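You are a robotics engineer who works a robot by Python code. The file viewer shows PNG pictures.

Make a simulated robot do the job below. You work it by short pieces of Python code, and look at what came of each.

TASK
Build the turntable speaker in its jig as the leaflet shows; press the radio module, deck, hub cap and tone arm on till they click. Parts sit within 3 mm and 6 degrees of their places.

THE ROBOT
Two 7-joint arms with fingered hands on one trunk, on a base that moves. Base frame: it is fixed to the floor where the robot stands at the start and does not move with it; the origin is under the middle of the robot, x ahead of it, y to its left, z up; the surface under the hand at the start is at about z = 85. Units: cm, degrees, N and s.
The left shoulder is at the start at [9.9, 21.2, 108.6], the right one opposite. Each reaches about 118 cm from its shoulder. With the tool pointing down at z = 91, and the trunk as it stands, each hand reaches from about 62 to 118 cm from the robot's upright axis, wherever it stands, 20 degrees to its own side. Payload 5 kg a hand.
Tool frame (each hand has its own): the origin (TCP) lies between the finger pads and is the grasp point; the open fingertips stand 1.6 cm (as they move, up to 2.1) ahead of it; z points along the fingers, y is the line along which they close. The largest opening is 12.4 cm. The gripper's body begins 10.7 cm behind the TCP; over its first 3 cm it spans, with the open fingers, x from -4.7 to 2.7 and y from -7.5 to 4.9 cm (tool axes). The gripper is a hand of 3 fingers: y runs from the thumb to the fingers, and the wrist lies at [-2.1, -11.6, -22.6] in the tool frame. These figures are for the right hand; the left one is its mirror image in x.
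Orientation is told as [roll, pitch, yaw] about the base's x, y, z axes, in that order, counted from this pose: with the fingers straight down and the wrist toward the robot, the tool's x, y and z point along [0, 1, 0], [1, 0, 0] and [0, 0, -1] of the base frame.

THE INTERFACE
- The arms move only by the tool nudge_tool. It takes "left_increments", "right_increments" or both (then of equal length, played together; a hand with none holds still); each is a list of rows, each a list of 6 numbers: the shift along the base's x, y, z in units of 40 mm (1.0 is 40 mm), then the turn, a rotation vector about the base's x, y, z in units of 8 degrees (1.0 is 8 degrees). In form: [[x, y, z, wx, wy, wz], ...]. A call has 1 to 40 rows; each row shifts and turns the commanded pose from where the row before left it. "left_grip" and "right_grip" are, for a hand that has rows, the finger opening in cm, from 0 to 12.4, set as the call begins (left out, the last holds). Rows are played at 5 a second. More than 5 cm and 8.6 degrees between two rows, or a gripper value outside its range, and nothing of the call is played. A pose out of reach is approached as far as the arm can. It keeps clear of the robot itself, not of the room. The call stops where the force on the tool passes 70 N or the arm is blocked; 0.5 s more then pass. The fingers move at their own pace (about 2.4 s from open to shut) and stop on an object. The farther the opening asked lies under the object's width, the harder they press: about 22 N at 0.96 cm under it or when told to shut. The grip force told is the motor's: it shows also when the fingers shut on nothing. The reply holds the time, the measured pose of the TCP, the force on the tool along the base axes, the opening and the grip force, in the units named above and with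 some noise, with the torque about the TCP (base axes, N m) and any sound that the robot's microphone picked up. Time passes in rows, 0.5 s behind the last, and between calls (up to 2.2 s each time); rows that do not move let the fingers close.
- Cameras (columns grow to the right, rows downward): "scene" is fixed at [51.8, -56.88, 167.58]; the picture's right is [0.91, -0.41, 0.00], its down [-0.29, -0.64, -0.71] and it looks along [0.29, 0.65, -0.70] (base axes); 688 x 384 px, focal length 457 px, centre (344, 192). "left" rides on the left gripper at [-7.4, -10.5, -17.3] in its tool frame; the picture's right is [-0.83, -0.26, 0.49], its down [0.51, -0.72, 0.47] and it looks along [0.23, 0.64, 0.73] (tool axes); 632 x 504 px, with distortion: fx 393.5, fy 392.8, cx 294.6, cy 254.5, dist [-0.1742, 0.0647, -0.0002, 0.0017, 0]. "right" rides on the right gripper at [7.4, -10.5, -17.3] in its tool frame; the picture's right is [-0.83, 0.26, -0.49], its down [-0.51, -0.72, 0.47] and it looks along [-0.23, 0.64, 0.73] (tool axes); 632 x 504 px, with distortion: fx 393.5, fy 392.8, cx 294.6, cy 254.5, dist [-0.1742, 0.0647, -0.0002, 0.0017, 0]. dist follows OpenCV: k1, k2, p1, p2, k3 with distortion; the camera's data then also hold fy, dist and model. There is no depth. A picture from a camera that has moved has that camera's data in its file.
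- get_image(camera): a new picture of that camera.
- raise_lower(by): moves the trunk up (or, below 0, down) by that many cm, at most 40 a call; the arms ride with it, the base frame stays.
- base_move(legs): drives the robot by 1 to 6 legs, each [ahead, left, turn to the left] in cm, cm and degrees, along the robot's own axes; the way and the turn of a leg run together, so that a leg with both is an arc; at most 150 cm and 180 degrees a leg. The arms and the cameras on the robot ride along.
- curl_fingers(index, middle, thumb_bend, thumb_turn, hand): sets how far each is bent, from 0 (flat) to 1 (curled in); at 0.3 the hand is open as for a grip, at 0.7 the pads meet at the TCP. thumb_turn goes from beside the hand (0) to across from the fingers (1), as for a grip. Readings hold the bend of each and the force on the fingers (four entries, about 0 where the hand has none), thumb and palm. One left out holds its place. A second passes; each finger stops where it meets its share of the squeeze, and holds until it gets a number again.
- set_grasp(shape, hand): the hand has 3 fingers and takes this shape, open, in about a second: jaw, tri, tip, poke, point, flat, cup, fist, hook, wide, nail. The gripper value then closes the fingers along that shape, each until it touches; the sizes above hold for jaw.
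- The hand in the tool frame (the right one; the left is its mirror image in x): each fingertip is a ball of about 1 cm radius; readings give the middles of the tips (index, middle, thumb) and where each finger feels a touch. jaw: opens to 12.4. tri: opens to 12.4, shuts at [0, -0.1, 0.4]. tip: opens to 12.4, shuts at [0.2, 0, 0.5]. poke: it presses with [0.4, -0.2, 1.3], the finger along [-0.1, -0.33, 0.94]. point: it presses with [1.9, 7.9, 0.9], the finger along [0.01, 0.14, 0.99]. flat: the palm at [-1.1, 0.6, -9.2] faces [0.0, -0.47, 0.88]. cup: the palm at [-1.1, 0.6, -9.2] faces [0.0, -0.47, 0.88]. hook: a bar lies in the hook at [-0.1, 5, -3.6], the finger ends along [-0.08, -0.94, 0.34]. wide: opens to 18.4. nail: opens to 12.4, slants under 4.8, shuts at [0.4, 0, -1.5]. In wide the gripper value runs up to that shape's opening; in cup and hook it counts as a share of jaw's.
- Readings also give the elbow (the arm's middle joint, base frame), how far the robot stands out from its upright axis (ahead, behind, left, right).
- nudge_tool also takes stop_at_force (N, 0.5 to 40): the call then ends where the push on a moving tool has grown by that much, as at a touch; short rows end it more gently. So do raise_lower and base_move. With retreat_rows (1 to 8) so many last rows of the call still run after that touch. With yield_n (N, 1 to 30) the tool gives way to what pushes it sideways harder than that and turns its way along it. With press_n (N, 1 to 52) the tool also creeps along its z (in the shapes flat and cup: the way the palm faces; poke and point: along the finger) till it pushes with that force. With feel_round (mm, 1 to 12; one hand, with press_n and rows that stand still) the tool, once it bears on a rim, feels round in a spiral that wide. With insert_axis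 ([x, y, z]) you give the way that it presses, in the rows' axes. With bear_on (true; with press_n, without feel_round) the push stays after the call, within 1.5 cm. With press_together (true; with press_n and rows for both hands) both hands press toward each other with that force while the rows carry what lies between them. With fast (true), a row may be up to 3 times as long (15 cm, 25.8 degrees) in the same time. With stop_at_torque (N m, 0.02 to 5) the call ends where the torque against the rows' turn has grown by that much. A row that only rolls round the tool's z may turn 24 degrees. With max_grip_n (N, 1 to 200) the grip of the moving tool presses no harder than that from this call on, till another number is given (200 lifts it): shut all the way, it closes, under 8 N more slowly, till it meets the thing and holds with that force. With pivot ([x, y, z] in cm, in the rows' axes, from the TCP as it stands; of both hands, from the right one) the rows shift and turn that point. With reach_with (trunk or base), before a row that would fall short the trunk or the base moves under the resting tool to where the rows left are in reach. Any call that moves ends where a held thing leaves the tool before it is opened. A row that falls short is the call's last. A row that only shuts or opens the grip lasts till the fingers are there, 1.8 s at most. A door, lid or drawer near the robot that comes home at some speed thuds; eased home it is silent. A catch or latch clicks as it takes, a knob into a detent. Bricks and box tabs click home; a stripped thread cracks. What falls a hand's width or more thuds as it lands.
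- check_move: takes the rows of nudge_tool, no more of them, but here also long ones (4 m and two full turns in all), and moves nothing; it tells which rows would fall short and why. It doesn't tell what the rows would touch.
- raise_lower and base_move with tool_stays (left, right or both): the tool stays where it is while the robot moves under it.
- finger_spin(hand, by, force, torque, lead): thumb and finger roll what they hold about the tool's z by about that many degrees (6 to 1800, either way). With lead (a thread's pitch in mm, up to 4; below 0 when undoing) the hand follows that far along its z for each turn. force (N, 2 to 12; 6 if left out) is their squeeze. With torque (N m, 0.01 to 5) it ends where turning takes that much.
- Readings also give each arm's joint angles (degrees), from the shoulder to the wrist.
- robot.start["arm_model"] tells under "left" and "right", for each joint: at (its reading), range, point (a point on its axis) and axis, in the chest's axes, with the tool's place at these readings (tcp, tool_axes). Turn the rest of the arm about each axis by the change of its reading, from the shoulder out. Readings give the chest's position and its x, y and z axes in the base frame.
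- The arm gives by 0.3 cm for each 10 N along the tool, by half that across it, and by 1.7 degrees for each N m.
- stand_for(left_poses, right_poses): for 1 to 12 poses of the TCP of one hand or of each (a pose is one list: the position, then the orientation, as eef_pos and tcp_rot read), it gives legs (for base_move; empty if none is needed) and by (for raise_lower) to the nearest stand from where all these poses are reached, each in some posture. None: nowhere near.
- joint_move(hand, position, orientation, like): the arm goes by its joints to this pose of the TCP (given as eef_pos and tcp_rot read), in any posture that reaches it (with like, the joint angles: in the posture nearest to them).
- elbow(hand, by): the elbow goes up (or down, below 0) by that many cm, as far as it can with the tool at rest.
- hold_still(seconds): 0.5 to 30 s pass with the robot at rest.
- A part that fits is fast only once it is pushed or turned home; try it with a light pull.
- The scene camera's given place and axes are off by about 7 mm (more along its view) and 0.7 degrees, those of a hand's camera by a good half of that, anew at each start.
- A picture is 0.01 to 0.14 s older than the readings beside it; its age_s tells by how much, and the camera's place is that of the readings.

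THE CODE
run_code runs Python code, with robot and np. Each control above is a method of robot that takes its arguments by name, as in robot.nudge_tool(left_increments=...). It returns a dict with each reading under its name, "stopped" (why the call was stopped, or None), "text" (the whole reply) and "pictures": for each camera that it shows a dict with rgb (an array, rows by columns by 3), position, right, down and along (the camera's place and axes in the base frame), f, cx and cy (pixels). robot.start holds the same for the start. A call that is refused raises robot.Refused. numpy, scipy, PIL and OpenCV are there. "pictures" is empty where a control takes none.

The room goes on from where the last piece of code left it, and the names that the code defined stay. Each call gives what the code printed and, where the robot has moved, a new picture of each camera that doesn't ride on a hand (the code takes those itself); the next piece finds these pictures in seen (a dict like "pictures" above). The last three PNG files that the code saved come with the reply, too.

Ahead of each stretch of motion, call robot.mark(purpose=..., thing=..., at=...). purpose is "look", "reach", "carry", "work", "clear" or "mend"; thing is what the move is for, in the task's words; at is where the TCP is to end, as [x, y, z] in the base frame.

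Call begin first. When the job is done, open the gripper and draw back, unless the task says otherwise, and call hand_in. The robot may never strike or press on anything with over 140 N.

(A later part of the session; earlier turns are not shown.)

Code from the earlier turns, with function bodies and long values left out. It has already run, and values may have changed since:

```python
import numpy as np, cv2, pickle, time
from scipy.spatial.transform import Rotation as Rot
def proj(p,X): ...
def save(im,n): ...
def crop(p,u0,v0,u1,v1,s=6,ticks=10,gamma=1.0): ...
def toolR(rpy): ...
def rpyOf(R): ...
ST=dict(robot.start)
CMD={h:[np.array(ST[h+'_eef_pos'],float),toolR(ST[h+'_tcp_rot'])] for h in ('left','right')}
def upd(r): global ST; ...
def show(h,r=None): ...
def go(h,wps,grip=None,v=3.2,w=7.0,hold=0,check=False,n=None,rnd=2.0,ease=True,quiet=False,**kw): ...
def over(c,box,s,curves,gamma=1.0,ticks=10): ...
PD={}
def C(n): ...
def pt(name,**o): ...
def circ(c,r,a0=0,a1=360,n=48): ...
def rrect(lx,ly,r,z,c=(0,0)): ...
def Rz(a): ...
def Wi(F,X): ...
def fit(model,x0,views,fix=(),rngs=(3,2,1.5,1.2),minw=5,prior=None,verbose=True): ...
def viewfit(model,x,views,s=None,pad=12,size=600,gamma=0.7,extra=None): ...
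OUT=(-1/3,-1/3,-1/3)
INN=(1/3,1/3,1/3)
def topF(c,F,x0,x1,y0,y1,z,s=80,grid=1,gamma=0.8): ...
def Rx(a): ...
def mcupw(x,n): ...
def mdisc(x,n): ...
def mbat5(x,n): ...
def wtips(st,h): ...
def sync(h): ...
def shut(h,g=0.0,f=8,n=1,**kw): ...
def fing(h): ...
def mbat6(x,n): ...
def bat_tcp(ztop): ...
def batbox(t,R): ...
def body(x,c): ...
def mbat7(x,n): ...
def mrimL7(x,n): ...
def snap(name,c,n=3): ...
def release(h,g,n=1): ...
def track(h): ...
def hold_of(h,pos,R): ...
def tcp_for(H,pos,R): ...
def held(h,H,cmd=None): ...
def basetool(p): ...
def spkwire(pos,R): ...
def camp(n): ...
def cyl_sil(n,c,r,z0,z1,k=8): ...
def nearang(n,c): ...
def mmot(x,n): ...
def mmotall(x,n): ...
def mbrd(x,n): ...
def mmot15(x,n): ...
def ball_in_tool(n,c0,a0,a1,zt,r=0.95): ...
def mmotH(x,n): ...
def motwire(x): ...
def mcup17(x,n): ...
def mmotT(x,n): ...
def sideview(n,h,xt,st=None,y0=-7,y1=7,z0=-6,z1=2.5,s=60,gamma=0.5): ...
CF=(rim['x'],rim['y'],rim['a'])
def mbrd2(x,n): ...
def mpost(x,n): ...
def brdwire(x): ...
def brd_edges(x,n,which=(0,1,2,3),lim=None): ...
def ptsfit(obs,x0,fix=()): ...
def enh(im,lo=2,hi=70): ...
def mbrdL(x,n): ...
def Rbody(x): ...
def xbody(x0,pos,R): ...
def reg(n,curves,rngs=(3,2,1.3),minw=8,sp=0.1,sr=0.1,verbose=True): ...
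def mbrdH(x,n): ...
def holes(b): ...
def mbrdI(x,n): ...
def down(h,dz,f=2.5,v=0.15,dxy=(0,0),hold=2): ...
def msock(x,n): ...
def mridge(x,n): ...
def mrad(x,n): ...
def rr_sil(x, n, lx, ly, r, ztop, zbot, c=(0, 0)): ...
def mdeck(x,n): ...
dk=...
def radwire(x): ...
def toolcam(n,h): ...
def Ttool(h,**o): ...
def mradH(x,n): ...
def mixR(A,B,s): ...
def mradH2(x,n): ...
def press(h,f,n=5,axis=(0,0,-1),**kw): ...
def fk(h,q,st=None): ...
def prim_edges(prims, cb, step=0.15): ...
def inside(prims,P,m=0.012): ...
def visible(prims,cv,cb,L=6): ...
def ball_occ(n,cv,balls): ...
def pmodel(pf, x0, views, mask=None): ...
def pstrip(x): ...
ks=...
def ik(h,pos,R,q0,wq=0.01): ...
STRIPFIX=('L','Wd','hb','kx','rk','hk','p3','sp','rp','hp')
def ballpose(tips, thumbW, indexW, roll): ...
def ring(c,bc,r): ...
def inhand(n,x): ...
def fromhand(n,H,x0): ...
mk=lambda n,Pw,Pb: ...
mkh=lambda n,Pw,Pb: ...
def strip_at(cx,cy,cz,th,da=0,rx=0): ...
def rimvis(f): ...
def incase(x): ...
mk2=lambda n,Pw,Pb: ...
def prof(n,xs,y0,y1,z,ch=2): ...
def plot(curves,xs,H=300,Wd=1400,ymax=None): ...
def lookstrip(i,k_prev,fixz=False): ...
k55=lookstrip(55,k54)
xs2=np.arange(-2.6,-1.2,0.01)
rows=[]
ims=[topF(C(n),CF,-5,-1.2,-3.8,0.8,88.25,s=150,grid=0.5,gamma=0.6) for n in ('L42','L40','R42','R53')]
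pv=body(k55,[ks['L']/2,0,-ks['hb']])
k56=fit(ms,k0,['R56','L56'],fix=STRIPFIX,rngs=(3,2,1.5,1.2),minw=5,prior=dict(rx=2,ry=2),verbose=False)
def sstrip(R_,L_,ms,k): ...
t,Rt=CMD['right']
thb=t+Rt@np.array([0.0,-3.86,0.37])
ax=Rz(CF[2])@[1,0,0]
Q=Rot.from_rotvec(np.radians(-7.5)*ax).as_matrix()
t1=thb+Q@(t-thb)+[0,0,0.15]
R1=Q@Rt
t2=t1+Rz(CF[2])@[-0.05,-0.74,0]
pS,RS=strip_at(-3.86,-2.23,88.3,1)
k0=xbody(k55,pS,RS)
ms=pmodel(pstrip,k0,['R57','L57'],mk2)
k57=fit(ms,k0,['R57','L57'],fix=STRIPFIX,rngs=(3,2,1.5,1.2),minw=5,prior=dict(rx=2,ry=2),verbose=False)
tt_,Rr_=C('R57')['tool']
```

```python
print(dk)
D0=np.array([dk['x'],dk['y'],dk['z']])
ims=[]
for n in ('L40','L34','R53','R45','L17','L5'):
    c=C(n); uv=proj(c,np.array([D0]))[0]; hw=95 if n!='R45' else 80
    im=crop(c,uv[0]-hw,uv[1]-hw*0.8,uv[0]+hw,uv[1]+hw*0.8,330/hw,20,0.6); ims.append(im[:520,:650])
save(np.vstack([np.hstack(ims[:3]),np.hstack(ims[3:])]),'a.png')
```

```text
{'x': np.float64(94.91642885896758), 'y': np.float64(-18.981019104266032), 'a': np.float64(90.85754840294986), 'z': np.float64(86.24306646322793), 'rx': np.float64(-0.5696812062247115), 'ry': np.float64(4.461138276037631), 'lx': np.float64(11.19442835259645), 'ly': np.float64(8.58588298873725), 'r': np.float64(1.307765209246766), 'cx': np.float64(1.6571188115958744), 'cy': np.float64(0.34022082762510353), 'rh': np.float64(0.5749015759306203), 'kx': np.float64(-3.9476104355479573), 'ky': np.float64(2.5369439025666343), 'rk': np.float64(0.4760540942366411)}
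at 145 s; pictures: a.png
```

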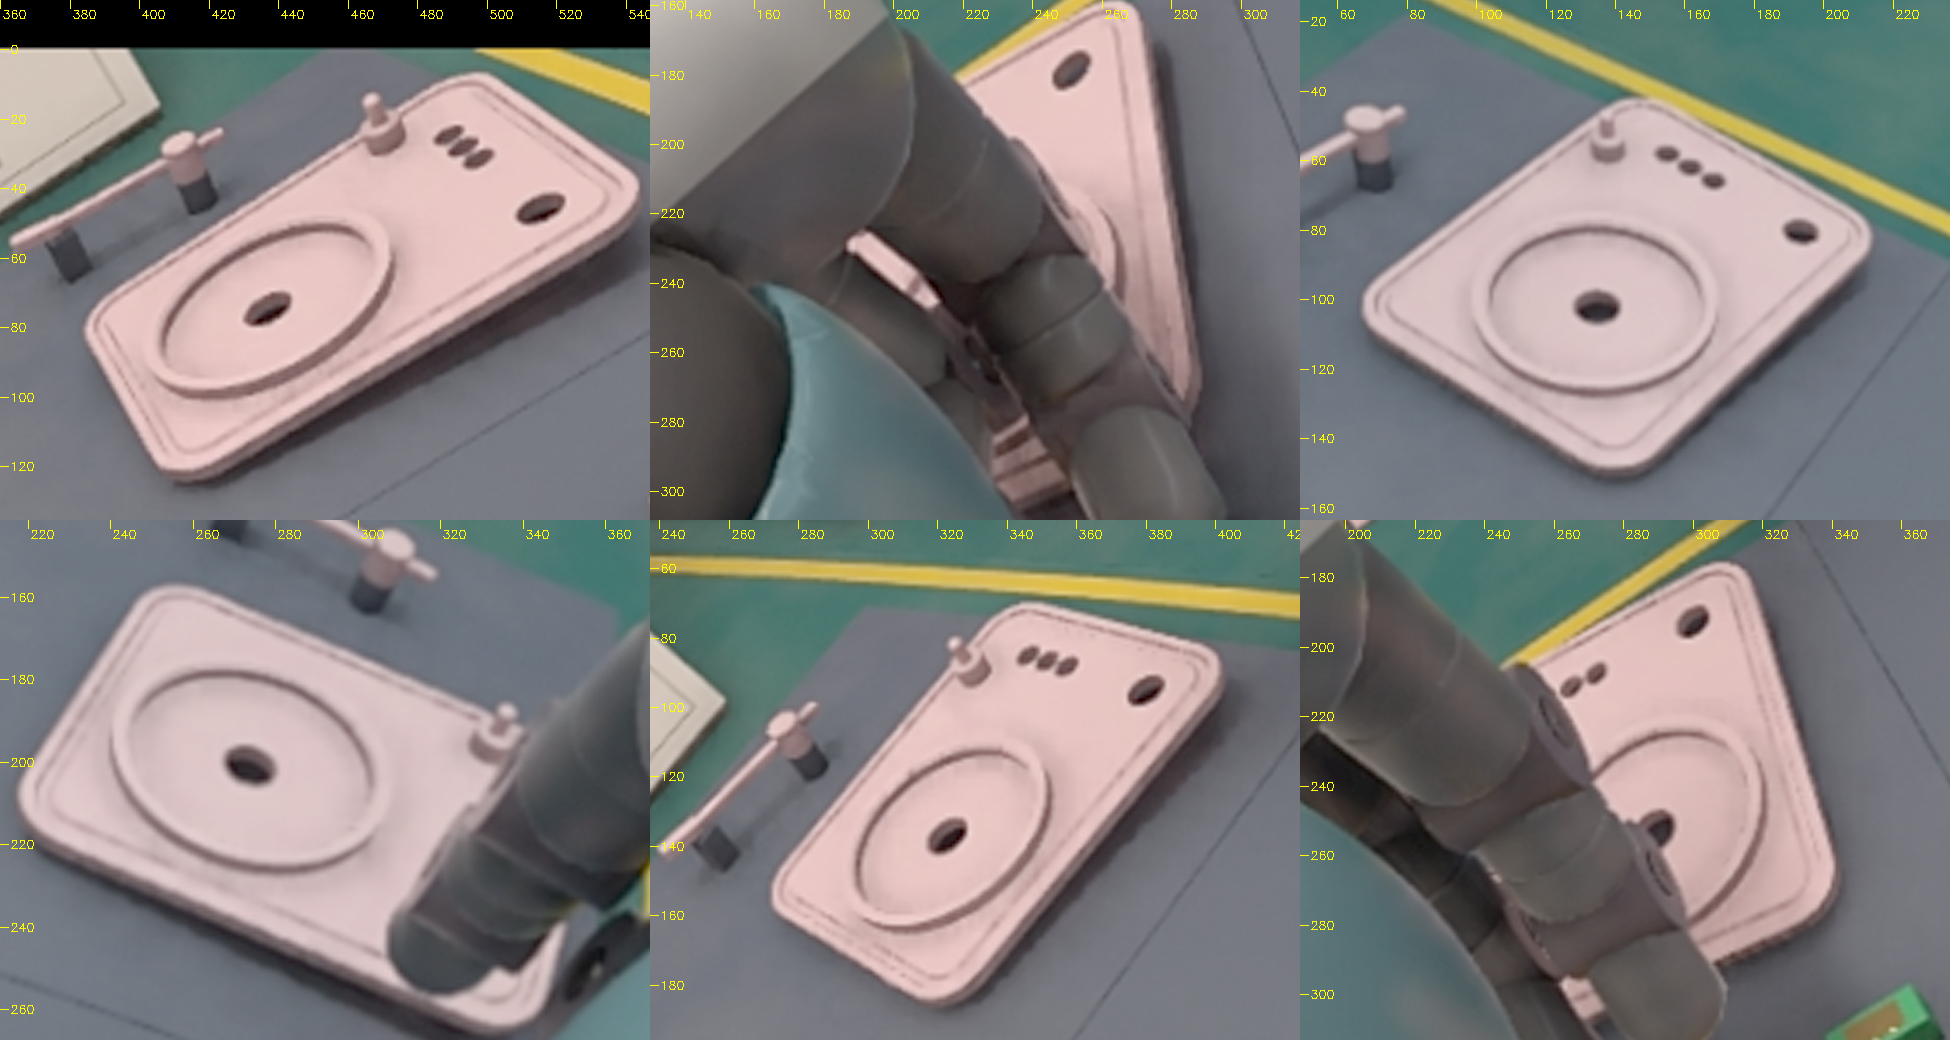

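```python
def mdeck2(x,n,parts='all'):
    cb=Rbody(x).T@(camp(n)-[x['x'],x['y'],x['z']])
    Q,f=rr_sil(x,n,x['lx'],x['ly'],x['r'],0,-x['th'])
    o=[]
    idx=np.arange(len(Q))
    for g in np.split(idx,np.where(np.diff(f.astype(int))!=0)[0]+1):
        pass
    o.append((Q,OUT))
    o.append((body(x,circ((x['cx'],x['cy'],0),x['rh'],n=24)),INN))
    o.append((body(x,circ((x['kx'],x['ky'],0),x['rk'],n=24)),INN))
    for i in range(3): o.append((body(x,circ((x['kx'],x['py']+i*x['sp'],0),x['rp'],n=14)),INN))
    a=np.degrees(np.arctan2(cb[1]-x['cy'],cb[0]-x['cx']))
    o.append((body(x,circ((x['cx'],x['cy'],x['hr']),x['ri'],a+130,a+230,n=14)),INN))
    o.append((body(x,circ((x['cx'],x['cy'],0),x['ri'],a+130,a+230,n=14)),OUT))
    o.append((body(x,circ((x['cx'],x['cy'],x['hr']),x['ro'],a-50,a+50,n=14)),OUT))
    o.append((body(x,circ((x['cx'],x['cy'],0),x['ro'],a-50,a+50,n=14)),INN))
    return o
d2=dict(dk,th=0.3,py=-1.9,sp=0.764,rp=0.32,ri=2.65,ro=2.95,hr=0.3)
VD=['L40','L42','L44','L17','R53','R55','R57','R3b']
d2=fit(mdeck2,d2,VD,rngs=(2.5,2,1.5,1.2),minw=5)
save(np.vstack([viewfit(mdeck2,d2,VD[:3],size=620),viewfit(mdeck2,d2,[VD[3],VD[4],VD[7]],size=620)]),'a.png')
```

```text
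{'x': 95.015, 'y': -18.948, 'a': 91.058, 'z': 86.329, 'rx': -0.608, 'ry': 4.301, 'lx': 11.1, 'ly': 8.241, 'r': 1.212, 'cx': 1.689, 'cy': 0.466, 'rh': 0.56, 'kx': -3.872, 'ky': 2.664, 'rk': 0.472, 'th': 0.589, 'py': -1.775, 'sp': 0.78, 'rp': 0.316, 'ri': 2.517, 'ro': 2.933, 'hr': 0.325} med 0.19 1779
at 145 s; pictures: a.png
```

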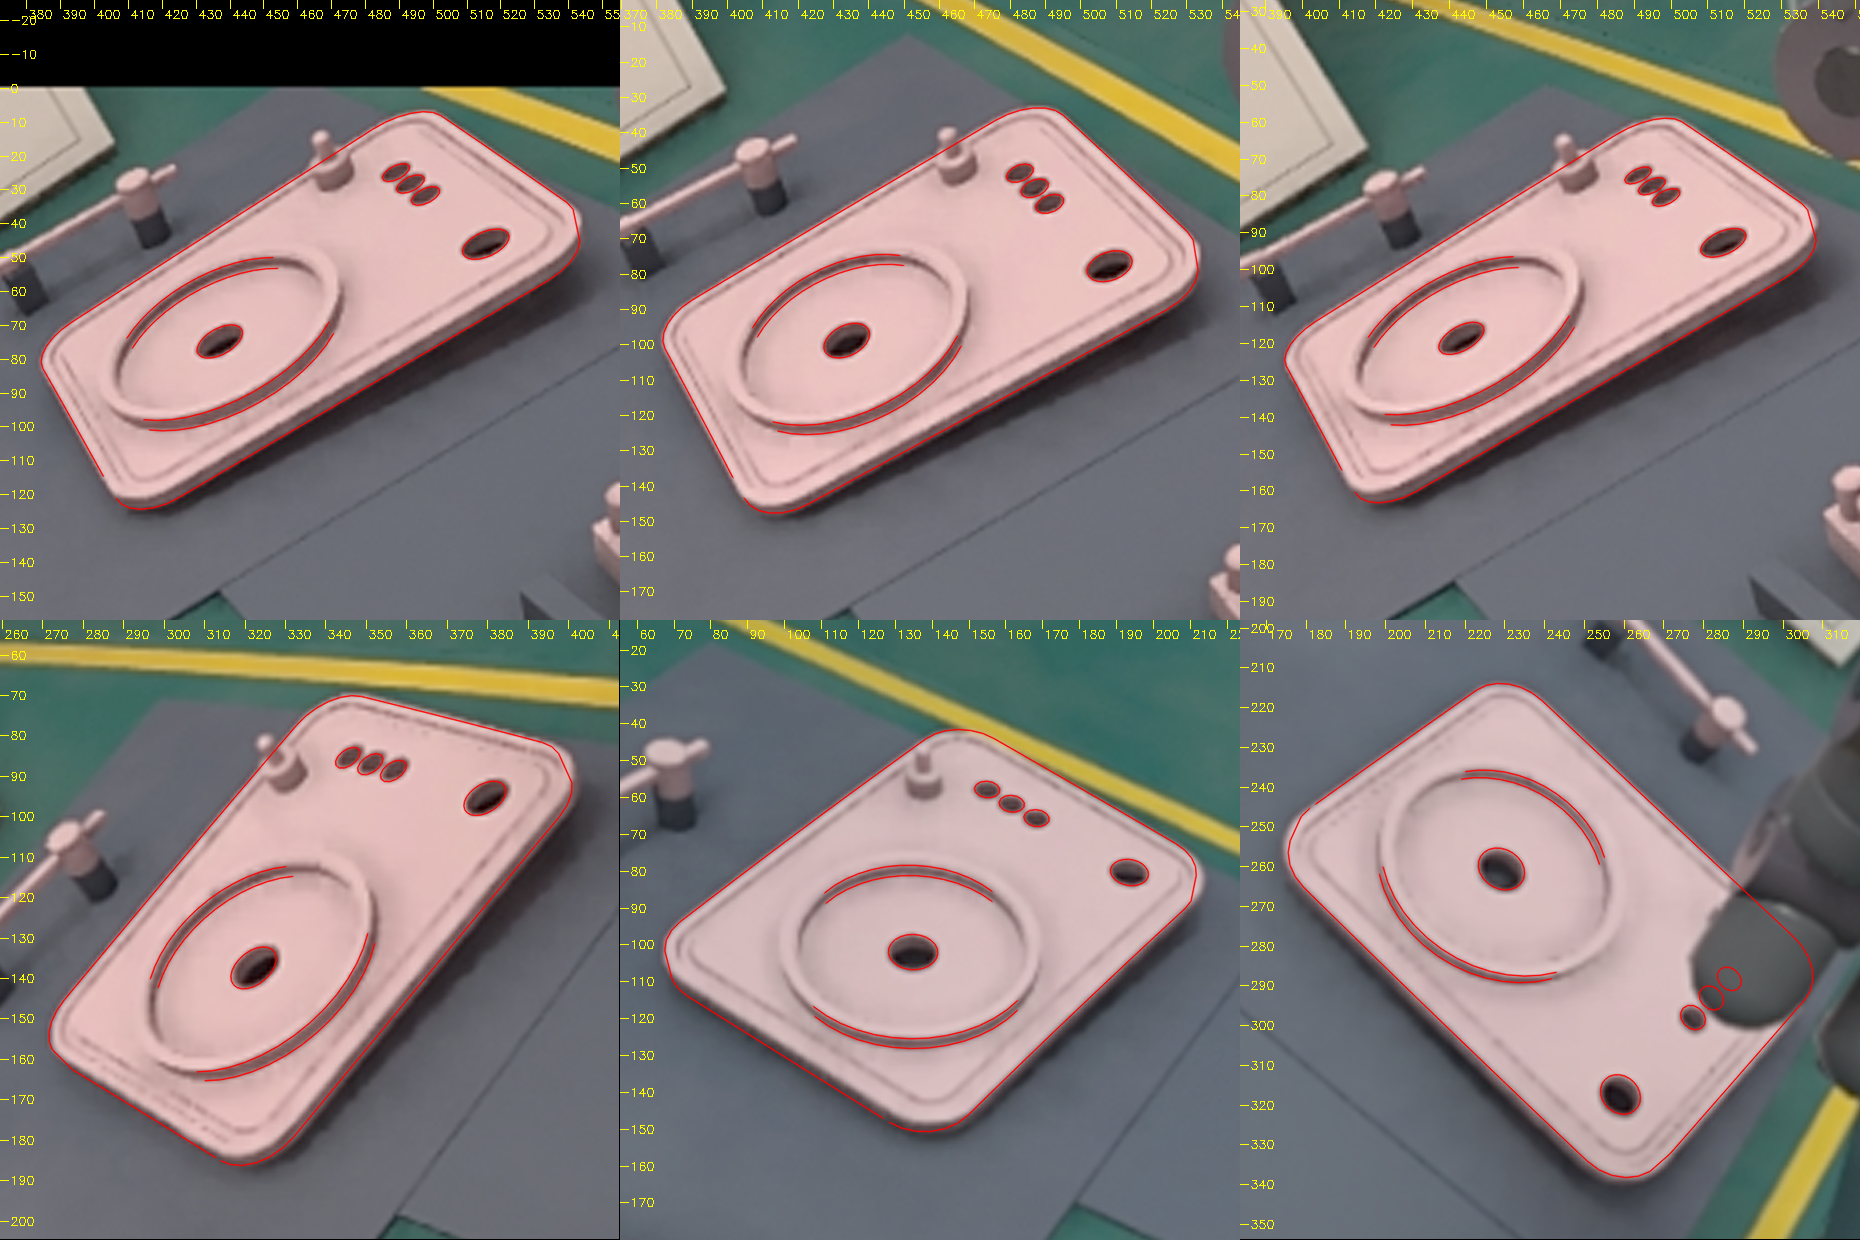

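```python
def mdeck3(x,n):
    o=mdeck2(x,n)[1:]
    P_=rrect(x['lx'],x['ly'],x['r'],0); t=np.gradient(P_,axis=0); nn=np.c_[t[:,1],-t[:,0],0*t[:,0]]; nn/=np.linalg.norm(nn,axis=1,keepdims=True)
    key=(n,round(x['ly'],0)); 
    if FACE.get(n) is None:
        cb=Rbody(x).T@(camp(n)-[x['x'],x['y'],x['z']]); d=cb-P_; d/=np.linalg.norm(d,axis=1,keepdims=True); FACE[n]=np.sum(d*nn,1)
    f=FACE[n]
    def runs(m):
        idx=np.where(m)[0]; return [g for g in np.split(idx,np.where(np.diff(idx)>1)[0]+1) if len(g)>=3]
    for g in runs(f<-0.1): o.append((body(x,P_[g]-[0,0,x['zb']]),OUT))
    for g in runs(f>0.3): o.append((body(x,P_[g]-[0,0,x['zb']]),OUT)); o.append((body(x,P_[g]-[0,0,x['th']]),OUT))
    return o
FACE={}
d3=dict(d2,x=d2['x']-0.1,lx=11.16,ly=8.56,r=1.28,cx=1.69,cy=0.36,kx=-3.87,ky=2.56,py=-1.88,th=0.45,zb=0.08)
d3=fit(mdeck3,d3,VD,rngs=(1.5,1.2,1.0),minw=4)
save(np.vstack([viewfit(mdeck3,d3,VD[:2],size=900),viewfit(mdeck3,d3,[VD[4],VD[7]],size=900)])[100:1750],'a.png')
A0=np.array([103.5,-16,87.3]); ims=[]
for n in ('L40','L17','R53','R45','R3b','R47'):
    c=C(n); uv=proj(c,np.array([A0]))[0]; hw=42
    im=crop(c,uv[0]-hw,uv[1]-hw*0.8,uv[0]+hw,uv[1]+hw*0.8,320/hw,10,0.7); ims.append(im[:500,:630])
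save(np.vstack([np.hstack(ims[:3]),np.hstack(ims[3:])]),'b.png')
```

```text
{'x': 94.878, 'y': -18.917, 'a': 90.996, 'z': 86.325, 'rx': -0.649, 'ry': 4.444, 'lx': 11.166, 'ly': 8.553, 'r': 1.342, 'cx': 1.653, 'cy': 0.328, 'rh': 0.561, 'kx': -3.902, 'ky': 2.531, 'rk': 0.471, 'th': 0.366, 'py': -1.908, 'sp': 0.782, 'rp': 0.315, 'ri': 2.516, 'ro': 2.929, 'hr': 0.326, 'zb': 0.018} med 0.14 1867
at 145 s; pictures: a.png, b.png
```

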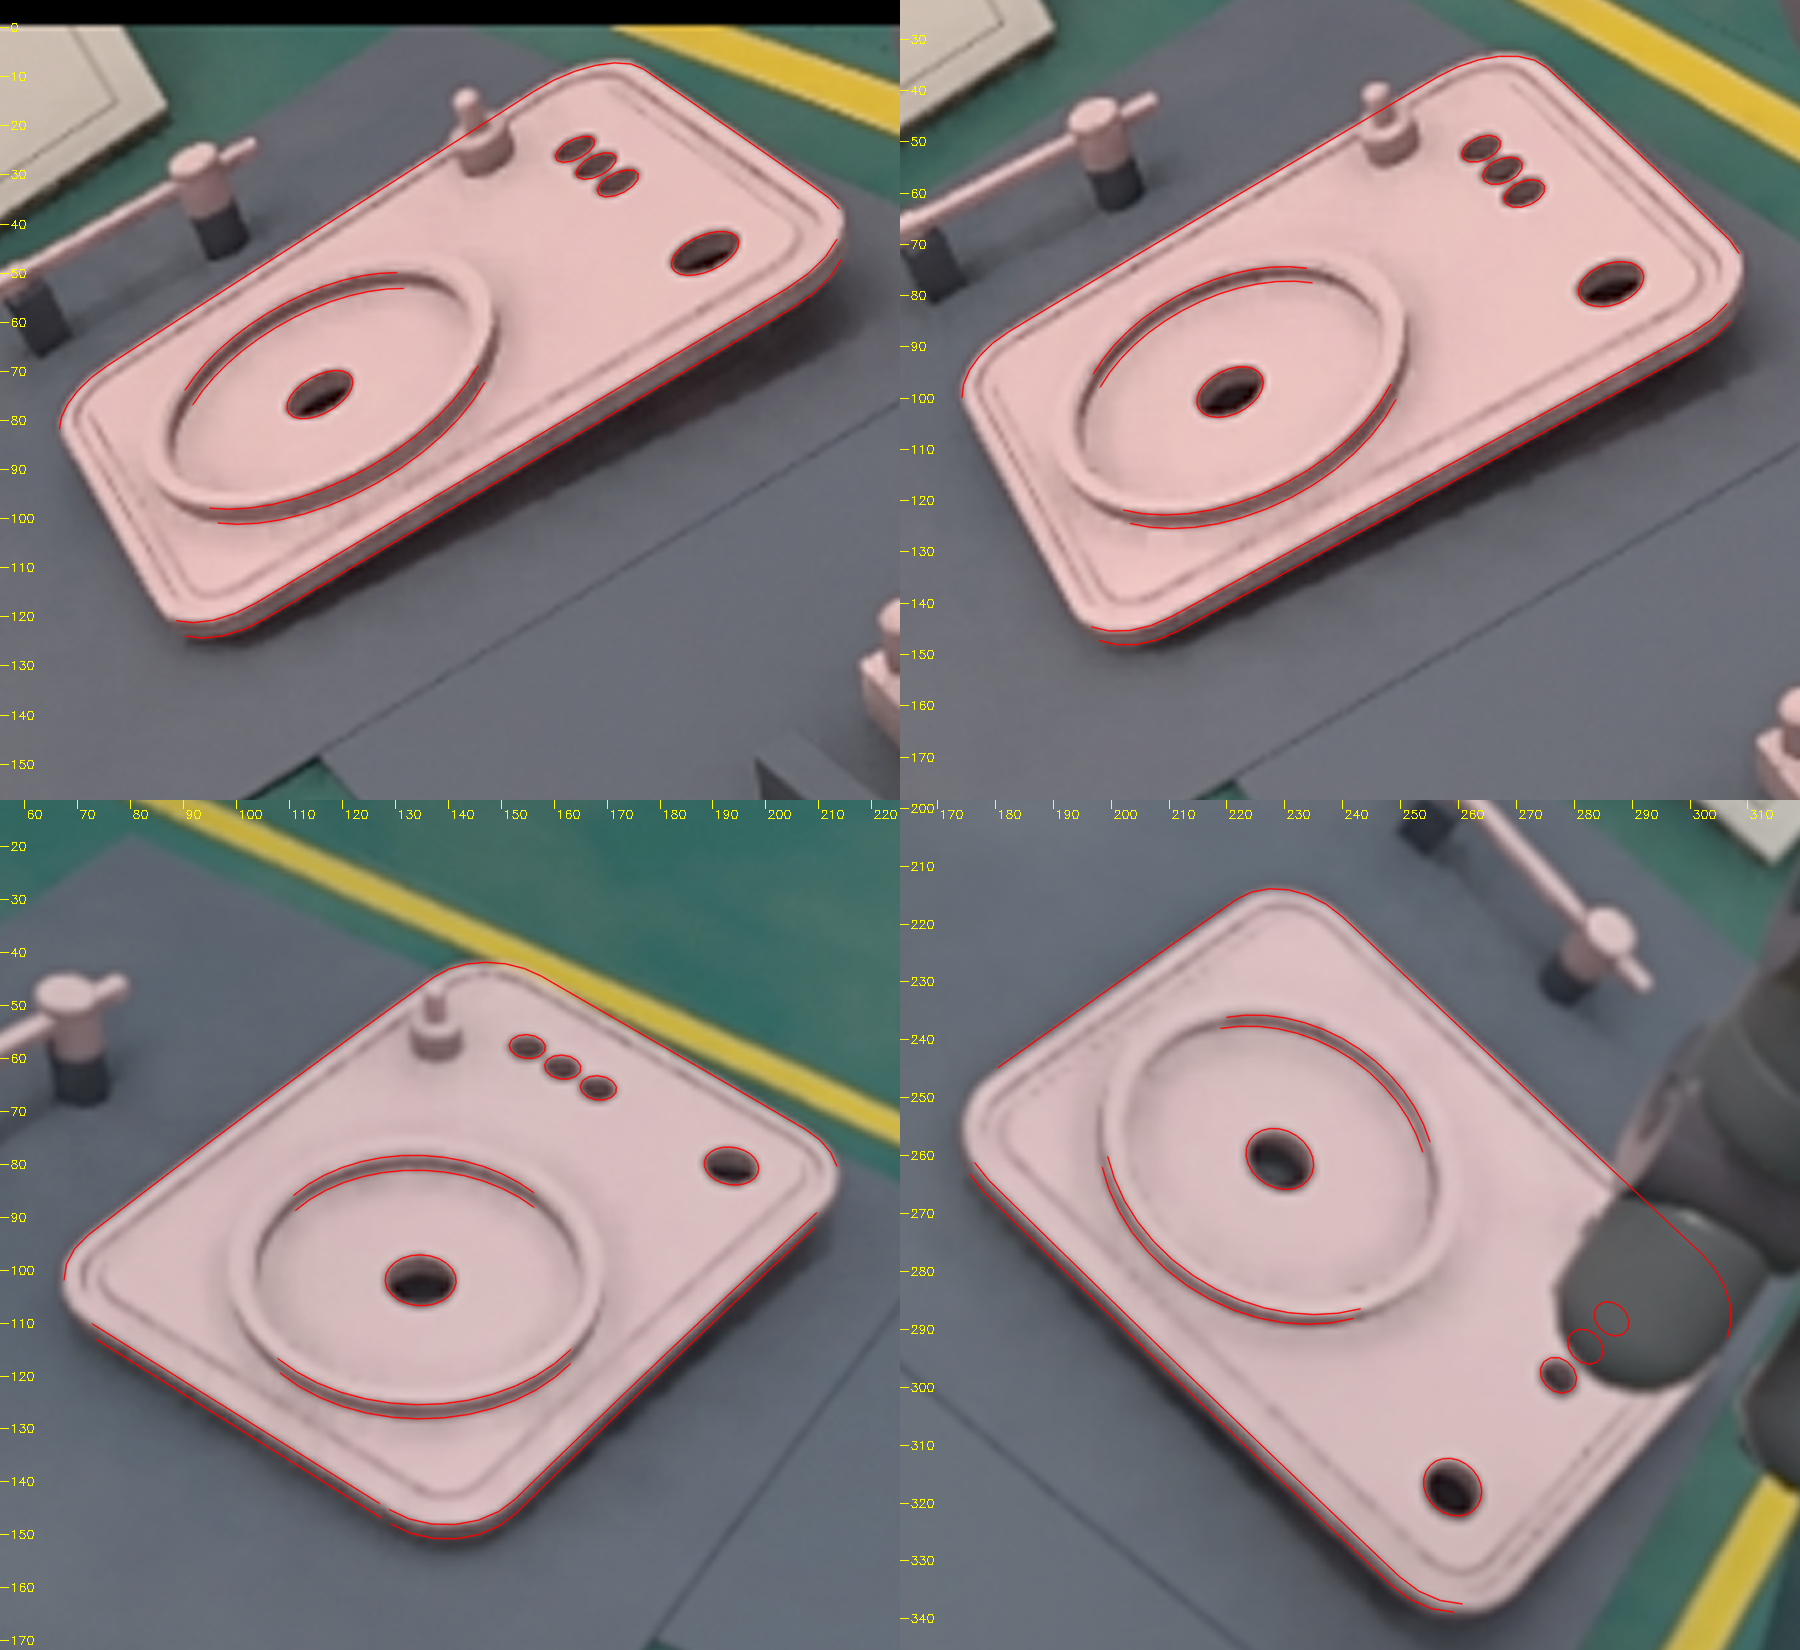

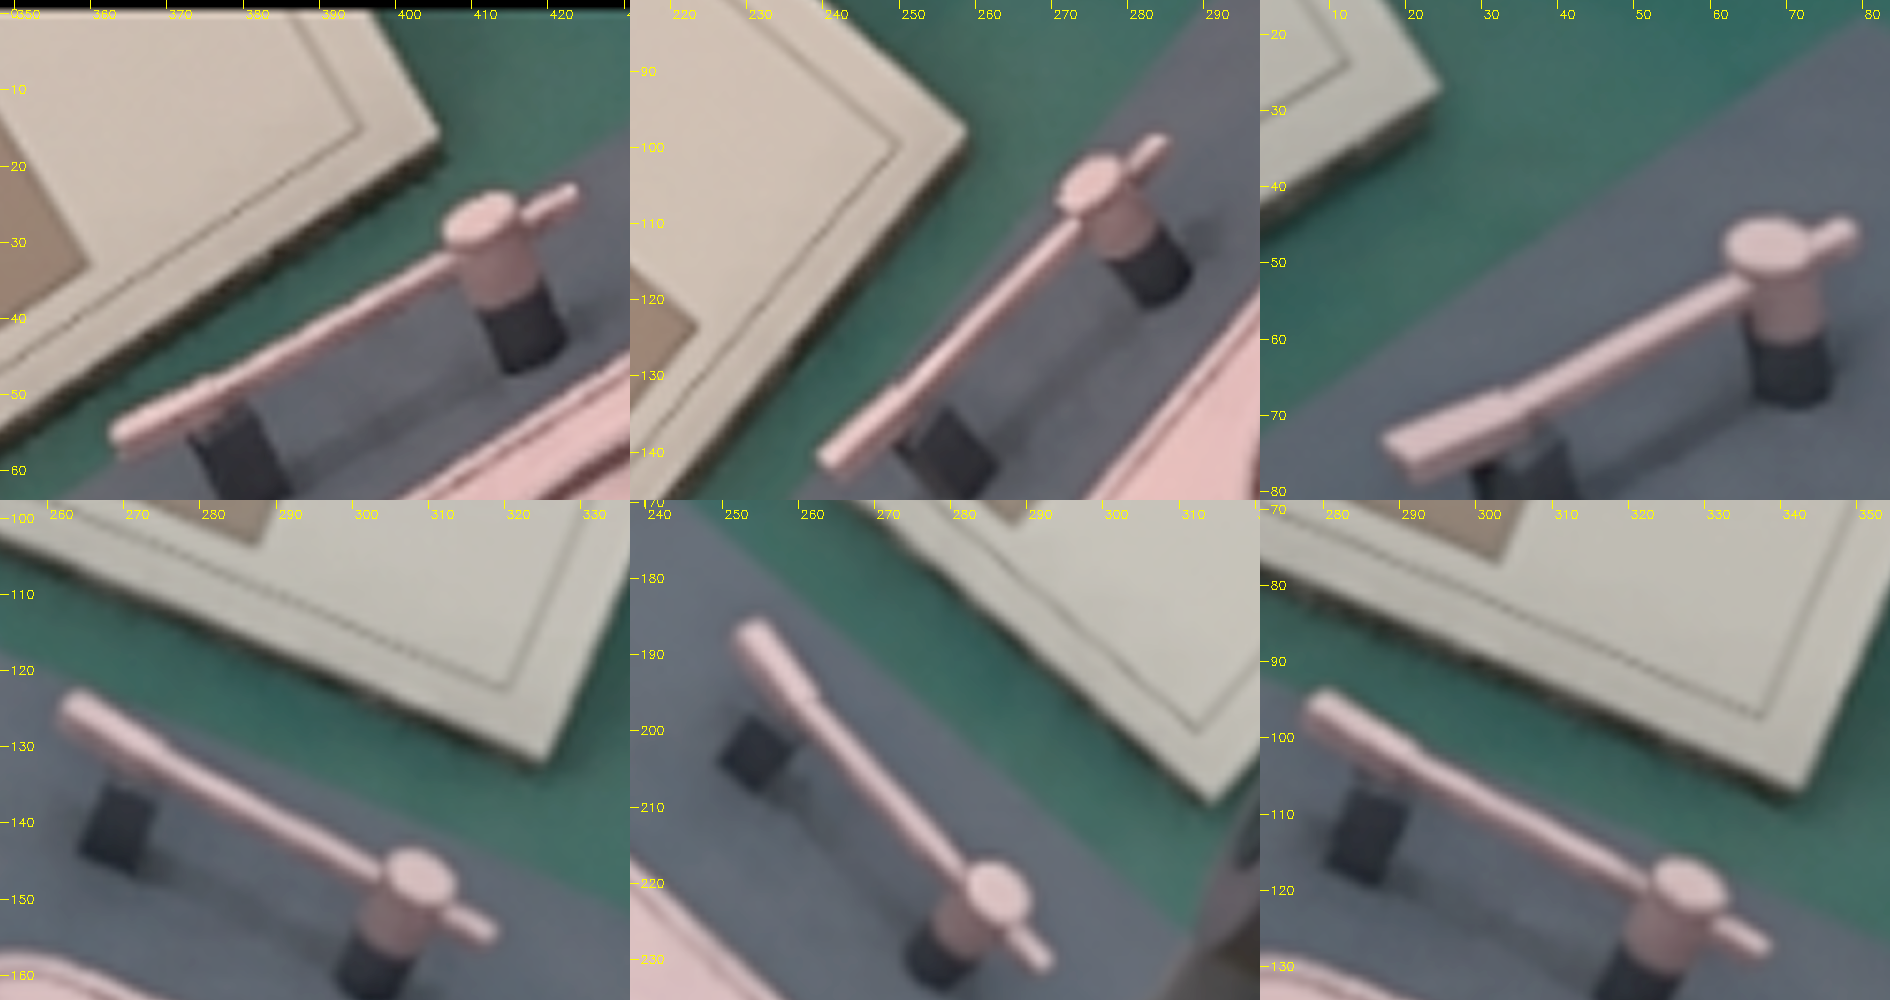

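```python
P1=pt('pin top',L40=(465.5,13.8),R53=(137.3,48.6),L42=(460.5,40.8))
print(Rbody(d3).T@(P1-[d3['x'],d3['y'],d3['z']]))
pb=Rbody(d3).T@(P1-[d3['x'],d3['y'],d3['z']])
def ppost(x): return [('cyl',x['qx'],x['qy'],x['r1'],0,x['h1'],8),('cyl',x['qx'],x['qy'],x['r2'],x['h1'],x['h2'],5)]
pp={k:d3[k] for k in ('x','y','z','a','rx','ry')}; pp.update(qx=pb[0],qy=pb[1],r1=0.48,h1=0.5,r2=0.2,h2=pb[2])
VP=['L40','L42','L44','L17','R53','R55','R57']
ms=pmodel(ppost,pp,VP); pp=fit(ms,pp,VP,fix=('x','y','z','a','rx','ry'),rngs=(1.5,1.2,1),minw=4)
a1=np.hstack([viewfit(ms,pp,[n],size=400,pad=6) for n in ('L40','L42','L17','R53')])
PT=pt('pivot top',L40=(411.2,26.8),R53=(67.5,47.8),R3b=(286.4,221.3),L17=(275.2,104.8))
HD=pt('head end',L40=(363.5,55.3),R53=(18.8,73.8),R3b=(253.5,186.8),L17=(240.3,140.8))
TL=pt('tail end',L40=(423.2,23.3),R53=(78,45.8),R3b=(292.6,230.4),L17=(284.5,99.3))
def parm(x):
    return [('cyl',0,0,x['r1'],-x['h1'],0,9),('cyl',0,0,x['r2'],-x['h2'],-x['h1'],9),
            ('box',x['r1'],x['l1'],-x['w1'],x['w1'],-x['z1']-2*x['t1'],-x['z1'],16,3),
            ('box',x['l1'],x['l2'],-x['w2'],x['w2'],-x['z2']-2*x['t2'],-x['z2'],7,3),
            ('box',-x['l0'],-x['r1'],-x['w1'],x['w1'],-x['z1']-2*x['t1'],-x['z1'],4,3)]
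d_=HD-PT
ta=dict(x=PT[0],y=PT[1],z=PT[2],a=np.degrees(np.arctan2(d_[1],d_[0])),r1=0.52,h1=0.3,r2=0.48,h2=1.35,l1=np.hypot(*d_[:2])-1.6,l2=np.hypot(*d_[:2])+0.05,l0=1.35,w1=0.14,t1=0.13,z1=0.15,w2=0.24,t2=0.13,z2=0.12)
VA=['L40','L42','L44','L17','R53','R55','R3b','R45']
ms=pmodel(parm,ta,VA); ta=fit(ms,ta,VA,rngs=(1.5,1.2,1),minw=5,prior={k:0.15 for k in ta if k!='a'})
a2=np.hstack([viewfit(ms,ta,[n],size=533,pad=6) for n in ('L40','R53','R3b')])
save(np.vstack([a1[:,:1599],a2]),'a.png')
```

```text
pin top [ 97.83 -21.47  87.89] e 1.5
[-2.71 -2.92  1.33]
{'x': 94.878, 'y': -18.917, 'z': 86.325, 'a': 90.996, 'rx': -0.649, 'ry': 4.444, 'qx': -2.893, 'qy': -3.089, 'r1': 0.467, 'h1': 0.27, 'r2': 0.193, 'h2': 1.227} med 0.16 317
pivot top [102.65 -17.87  87.03] e 0.4
head end [102.83 -12.81  86.87] e 0.5
tail end [102.61 -18.99  86.75] e 0.7
{'x': 102.523, 'y': -17.831, 'z': 87.129, 'a': 88.359, 'r1': 0.466, 'h1': 0.241, 'r2': 0.446, 'h2': 1.455, 'l1': 3.517, 'l2': 5.099, 'l0': 1.352, 'w1': 0.005, 't1': 0.116, 'z1': 0.137, 'w2': 0.255, 't2': 0.003, 'z2': 0.19} med 0.25 1120
at 145 s; pictures: a.png
```

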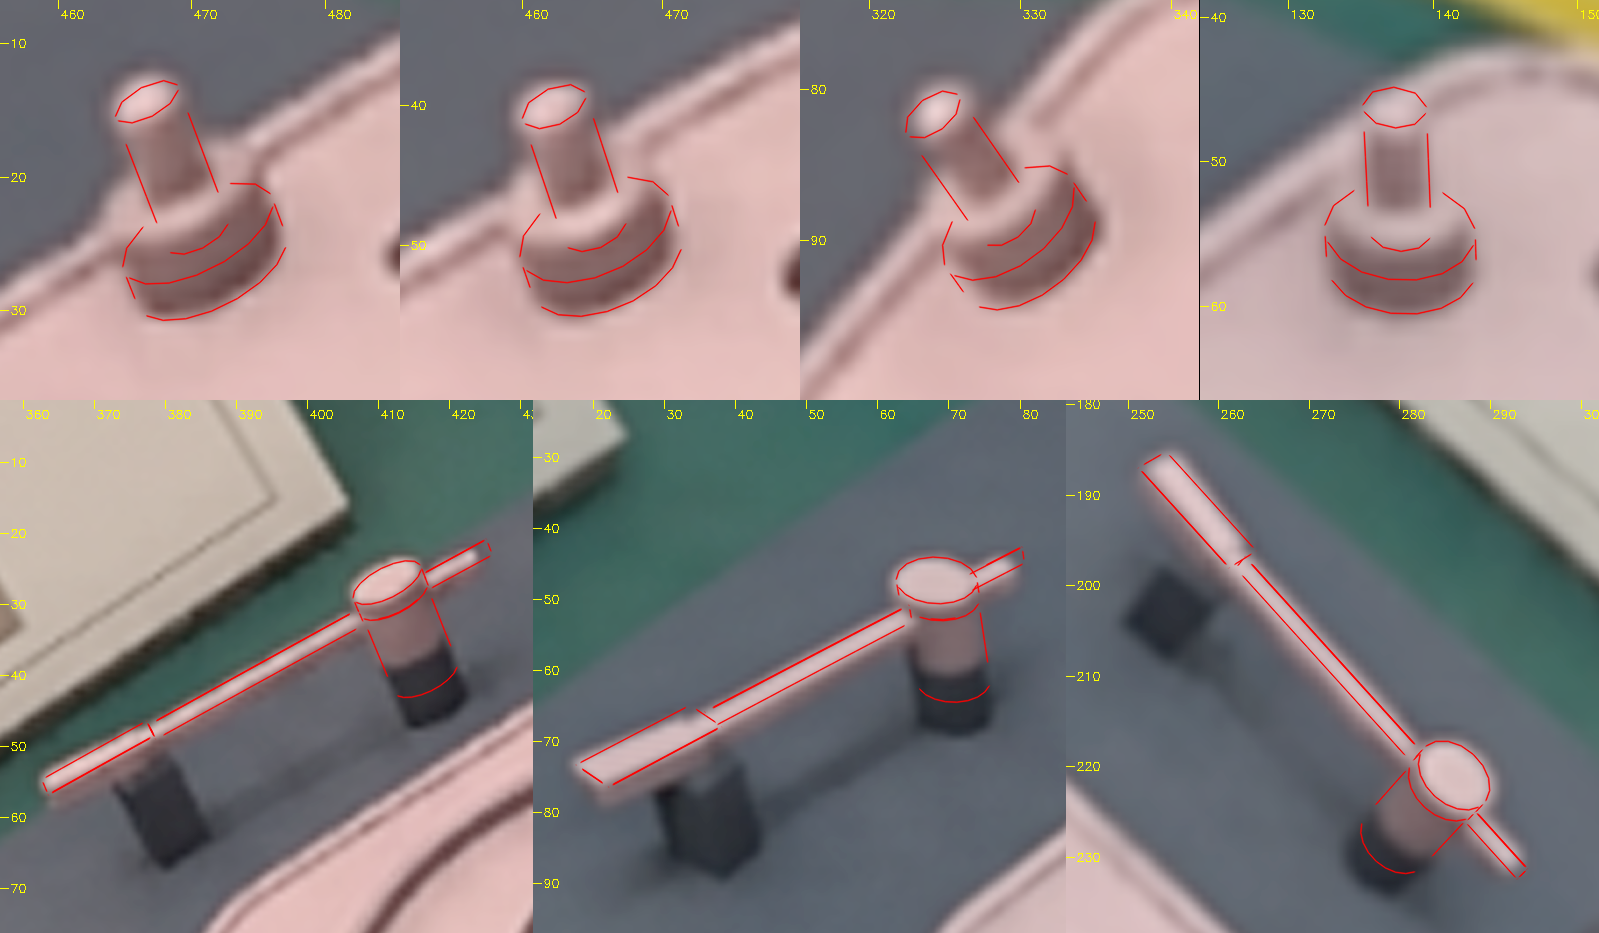

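```python
dseat=dict(d3,x=CF[0],y=CF[1],z=89.33+0.37,a=CF[2],rx=0,ry=0)
for roll in (0,3,6):
    Rg=Rz(1.0)@Rx(roll)@toolR([0,0,0]); tp=body(d3,[-1.0,0,0])+[0,0,0.42]
    H=(Rg.T@(np.array([d3['x'],d3['y'],d3['z']])-tp),Rg.T@Rbody(d3))
    tP,RP=tcp_for(H,[CF[0],CF[1],89.7],Rbody(dseat)); print(roll,tp,tP,rpyOf(RP))
    go('right',[(CMD['right'][0]+[0,0,4],None),(tp+[0,0,6],Rg),(tp,Rg),(tp+[0,0,7],Rg),(tP+[0,0,4],RP),(tP,RP)],check=True,v=4,w=8)
    q,e=ik('right',tP,RP,np.array(ST['right_joint angles'])); print(q,e)
print(ST['right_joint angles'])
```

```text
0 [ 94.89 -19.91  86.82] [76.93 -5.52 90.12] [  4.44   0.65 -81.38]
every row is in reach
right fingertips at the last pose, as now bent (base frame): [[77.5, -9.0, 89.6], [75.1, -5.3, 95.7], [76.3, -1.5, 89.8]]
[ 147.18   19.65 -111.98   96.09  -91.78  104.65  -26.86] 0.005088121506423936
3 [ 94.89 -19.91  86.82] [76.93 -5.52 90.12] [  7.44   0.65 -81.38]
every row is in reach
right fingertips at the last pose, as now bent (base frame): [[77.5, -9.0, 89.6], [74.8, -5.3, 95.6], [76.3, -1.5, 89.8]]
[ 147.55   20.21 -112.25   98.12  -93.56  103.53  -24.17] 0.0032899498571851687
6 [ 94.89 -19.91  86.82] [76.93 -5.52 90.12] [ 10.44   0.65 -81.38]
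every row is in reach
right fingertips at the last pose, as now bent (base frame): [[77.6, -9.1, 89.6], [74.6, -5.4, 95.5], [76.4, -1.6, 89.8]]
[ 147.87   20.72 -112.53  100.09  -95.45  102.53  -21.45] 0.0014853947885268514
[149.3, 21.7, -112.0, 104.6, -93.8, 104.5, -18.1]
at 145 s; pictures: scene
```

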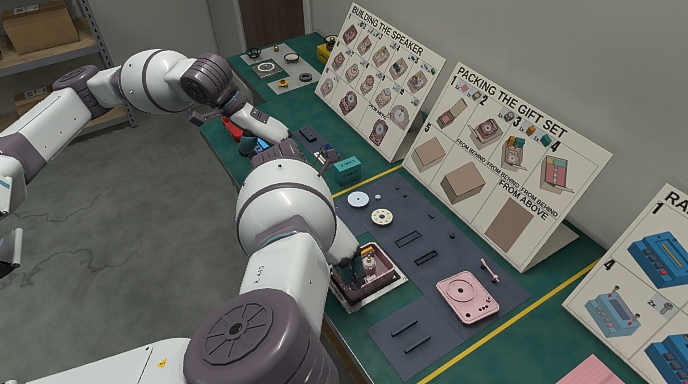

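```python
robot.mark(purpose='clear',thing='key strip',at=(CMD['right'][0]+[0.5,-0.5,3.6]).tolist())
t,Rt=CMD['right']
go('right',[(t+[0,0.05,1.2],Rt),(t+[0.5,-0.5,3.6],Rz(5)@Rt)],v=1.6,rnd=0.6,hold=1)
snap('R58','right'); snap('L58','left'); PD['R58']=PD['R55'].copy(); PD['L58']=PD['L53'].copy()
reg('R58',rimvis(lambda P:P[:,0]>-2.6),minw=5)
pS,RS=strip_at(-3.86,-2.2,88.3,0); k0=xbody(k55,pS,RS)
mk3=lambda n,Pw,Pb:(Pb[:,2]>-0.3) if n[0]=='R' else ((Pb[:,2]>-0.3)&(Pw[:,2]>0))
ms=pmodel(pstrip,k0,['R58','L58'],mk3); k58=fit(ms,k0,['R58','L58'],fix=STRIPFIX,rngs=(3,2,1.5,1.2),minw=5,prior=dict(rx=2,ry=2),verbose=False); incase(k58)
save(np.hstack([viewfit(ms,k58,['R58'],size=900,pad=20),viewfit(ms,k58,['L58'],size=900,pad=10)]),'a.png')
```

```text
t 146.2 right pos [74.18, -6.43, 94.75] rot [10.3, -0.4, -77.0] F [-0.6, 0.0, 0.0] T [0.0, 0.02, 0.02] w 5.41 g 0.0 stop None
    right joints allow a turn about the tool's z of: [220.0, -130.0]
reg R58 [ 0.16  0.05 -0.05  0.03 -0.03 -0.08] n 110 med 0.12 tool-cmd [ 0.08  0.13 -0.03]
   peg-end bottom [-3.85 -2.18 88.35] knob-end bottom [-3.86  3.06 88.28] yaw 0.14 rx 0.6 ry -0.74
at 146 s; pictures: scene, a.png
```

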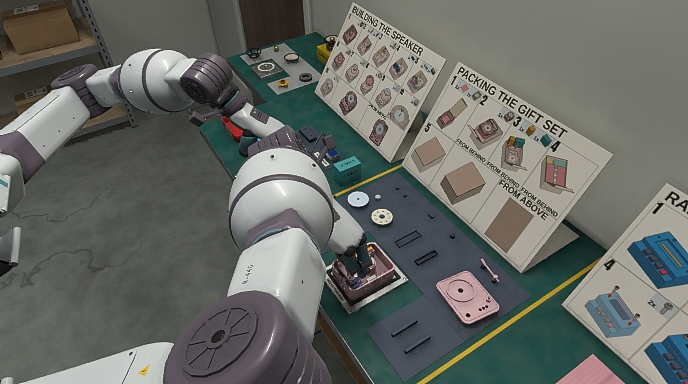

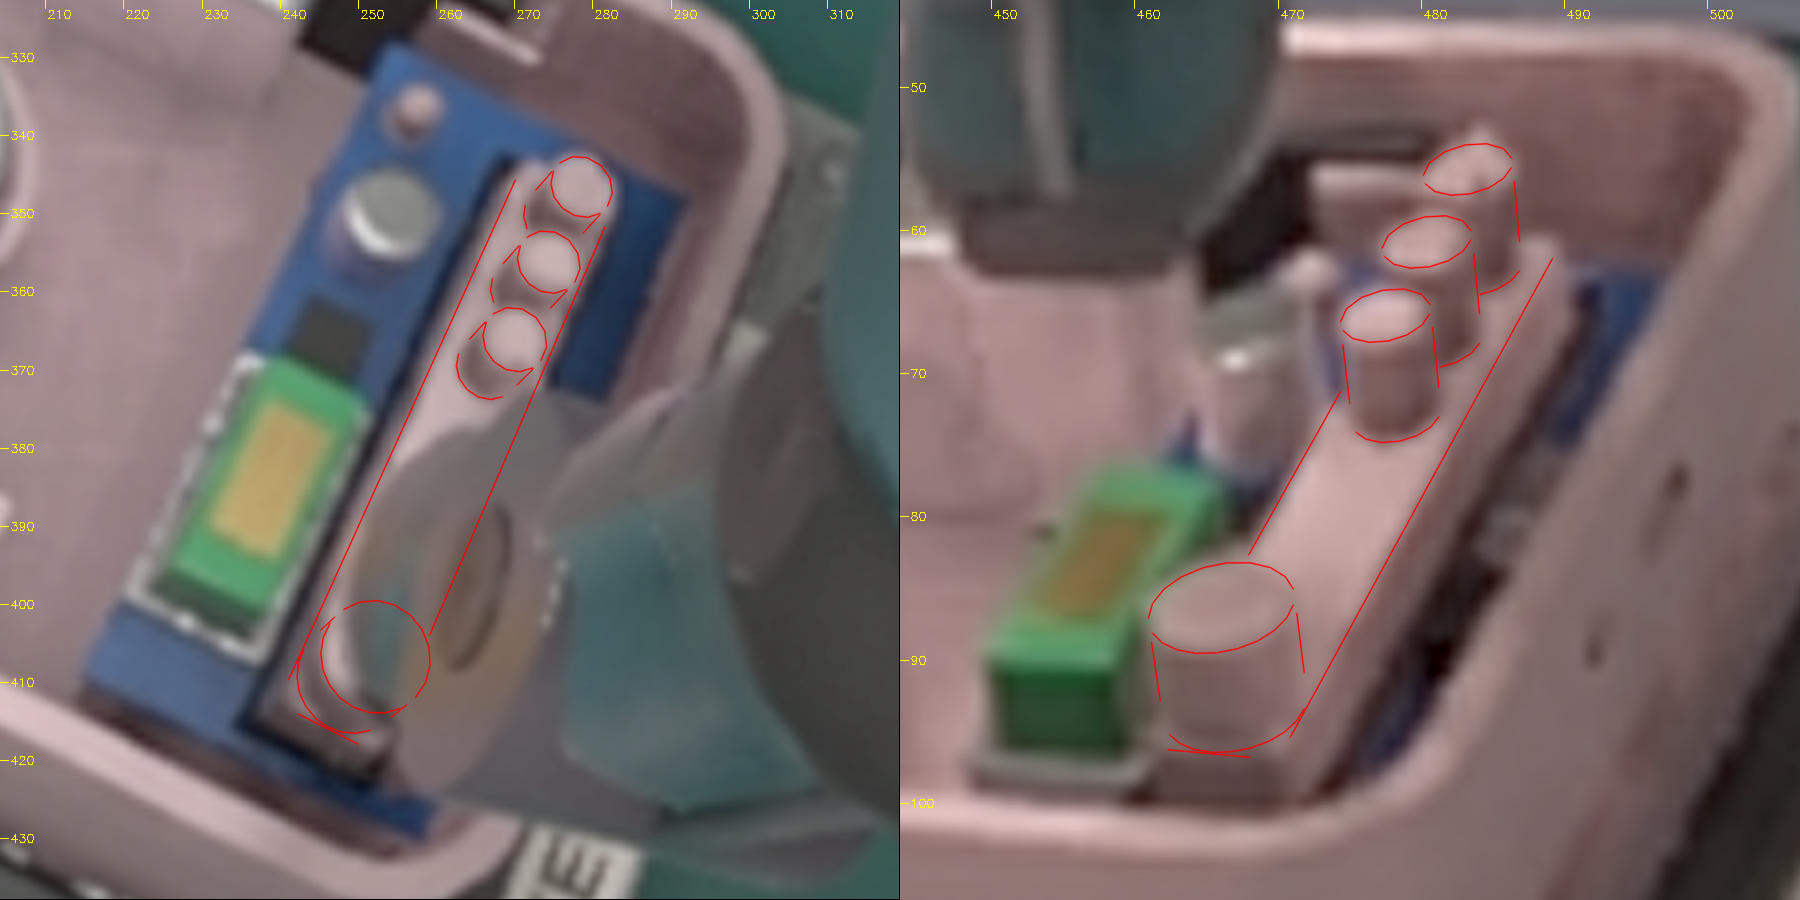

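```python
Rg=Rz(1.0)@Rx(0.5)@toolR([0,0,0]); tpD=body(d3,[-1.1,0,0])+[0.05,0,0.45]
robot.mark(purpose='reach',thing='deck',at=tpD.tolist())
go('right',[([84,-14,96],[5,0,-38]),(tpD+[-0.3,0,4.5],Rg)],grip=9.5,v=3.0,w=7.5,rnd=4)
r=upd(robot.set_grasp(shape='jaw',hand='right')); show('right'); fing('right')
snap('R59','right'); snap('L59','left'); PD['L59']=PD['L53'].copy()
FACE={}
DFIX=tuple(k for k in d3 if k not in ('x','y','z','a','rx','ry'))
save(over(C('R59'),np.array([130,200,450,480]),4,[(k[0],(255,0,0)) for k in mdeck3(d3,'R59')],0.7),'a.png')
```

```text
t 149.2 right pos [94.52, -19.92, 91.42] rot [0.4, 0.0, 1.0] F [-1.1, 0.4, -0.7] T [-0.01, 0.01, -0.02] w 9.86 g 0.0 stop None
    right joints allow a turn about the tool's z of: [130.0, -20.0]
t 150.1 right pos [94.53, -19.95, 91.39] rot [0.5, -0.1, 0.9] F [-0.5, 0.1, 0.2] T [0.0, -0.02, 0.0] w 11.58 g 0.2 stop None
   tips [[0.94, 6.97, 0.49], [-1.55, 6.81, 0.47], [0.02, -7.21, 0.18]] ff [0.0, 0.0, 0.0, 0.0, 0.0, 0.0] world [[101.49, -18.9, 90.92], [101.36, -21.39, 90.92], [87.32, -20.04, 91.2]]
at 151 s; pictures: scene, a.png
```

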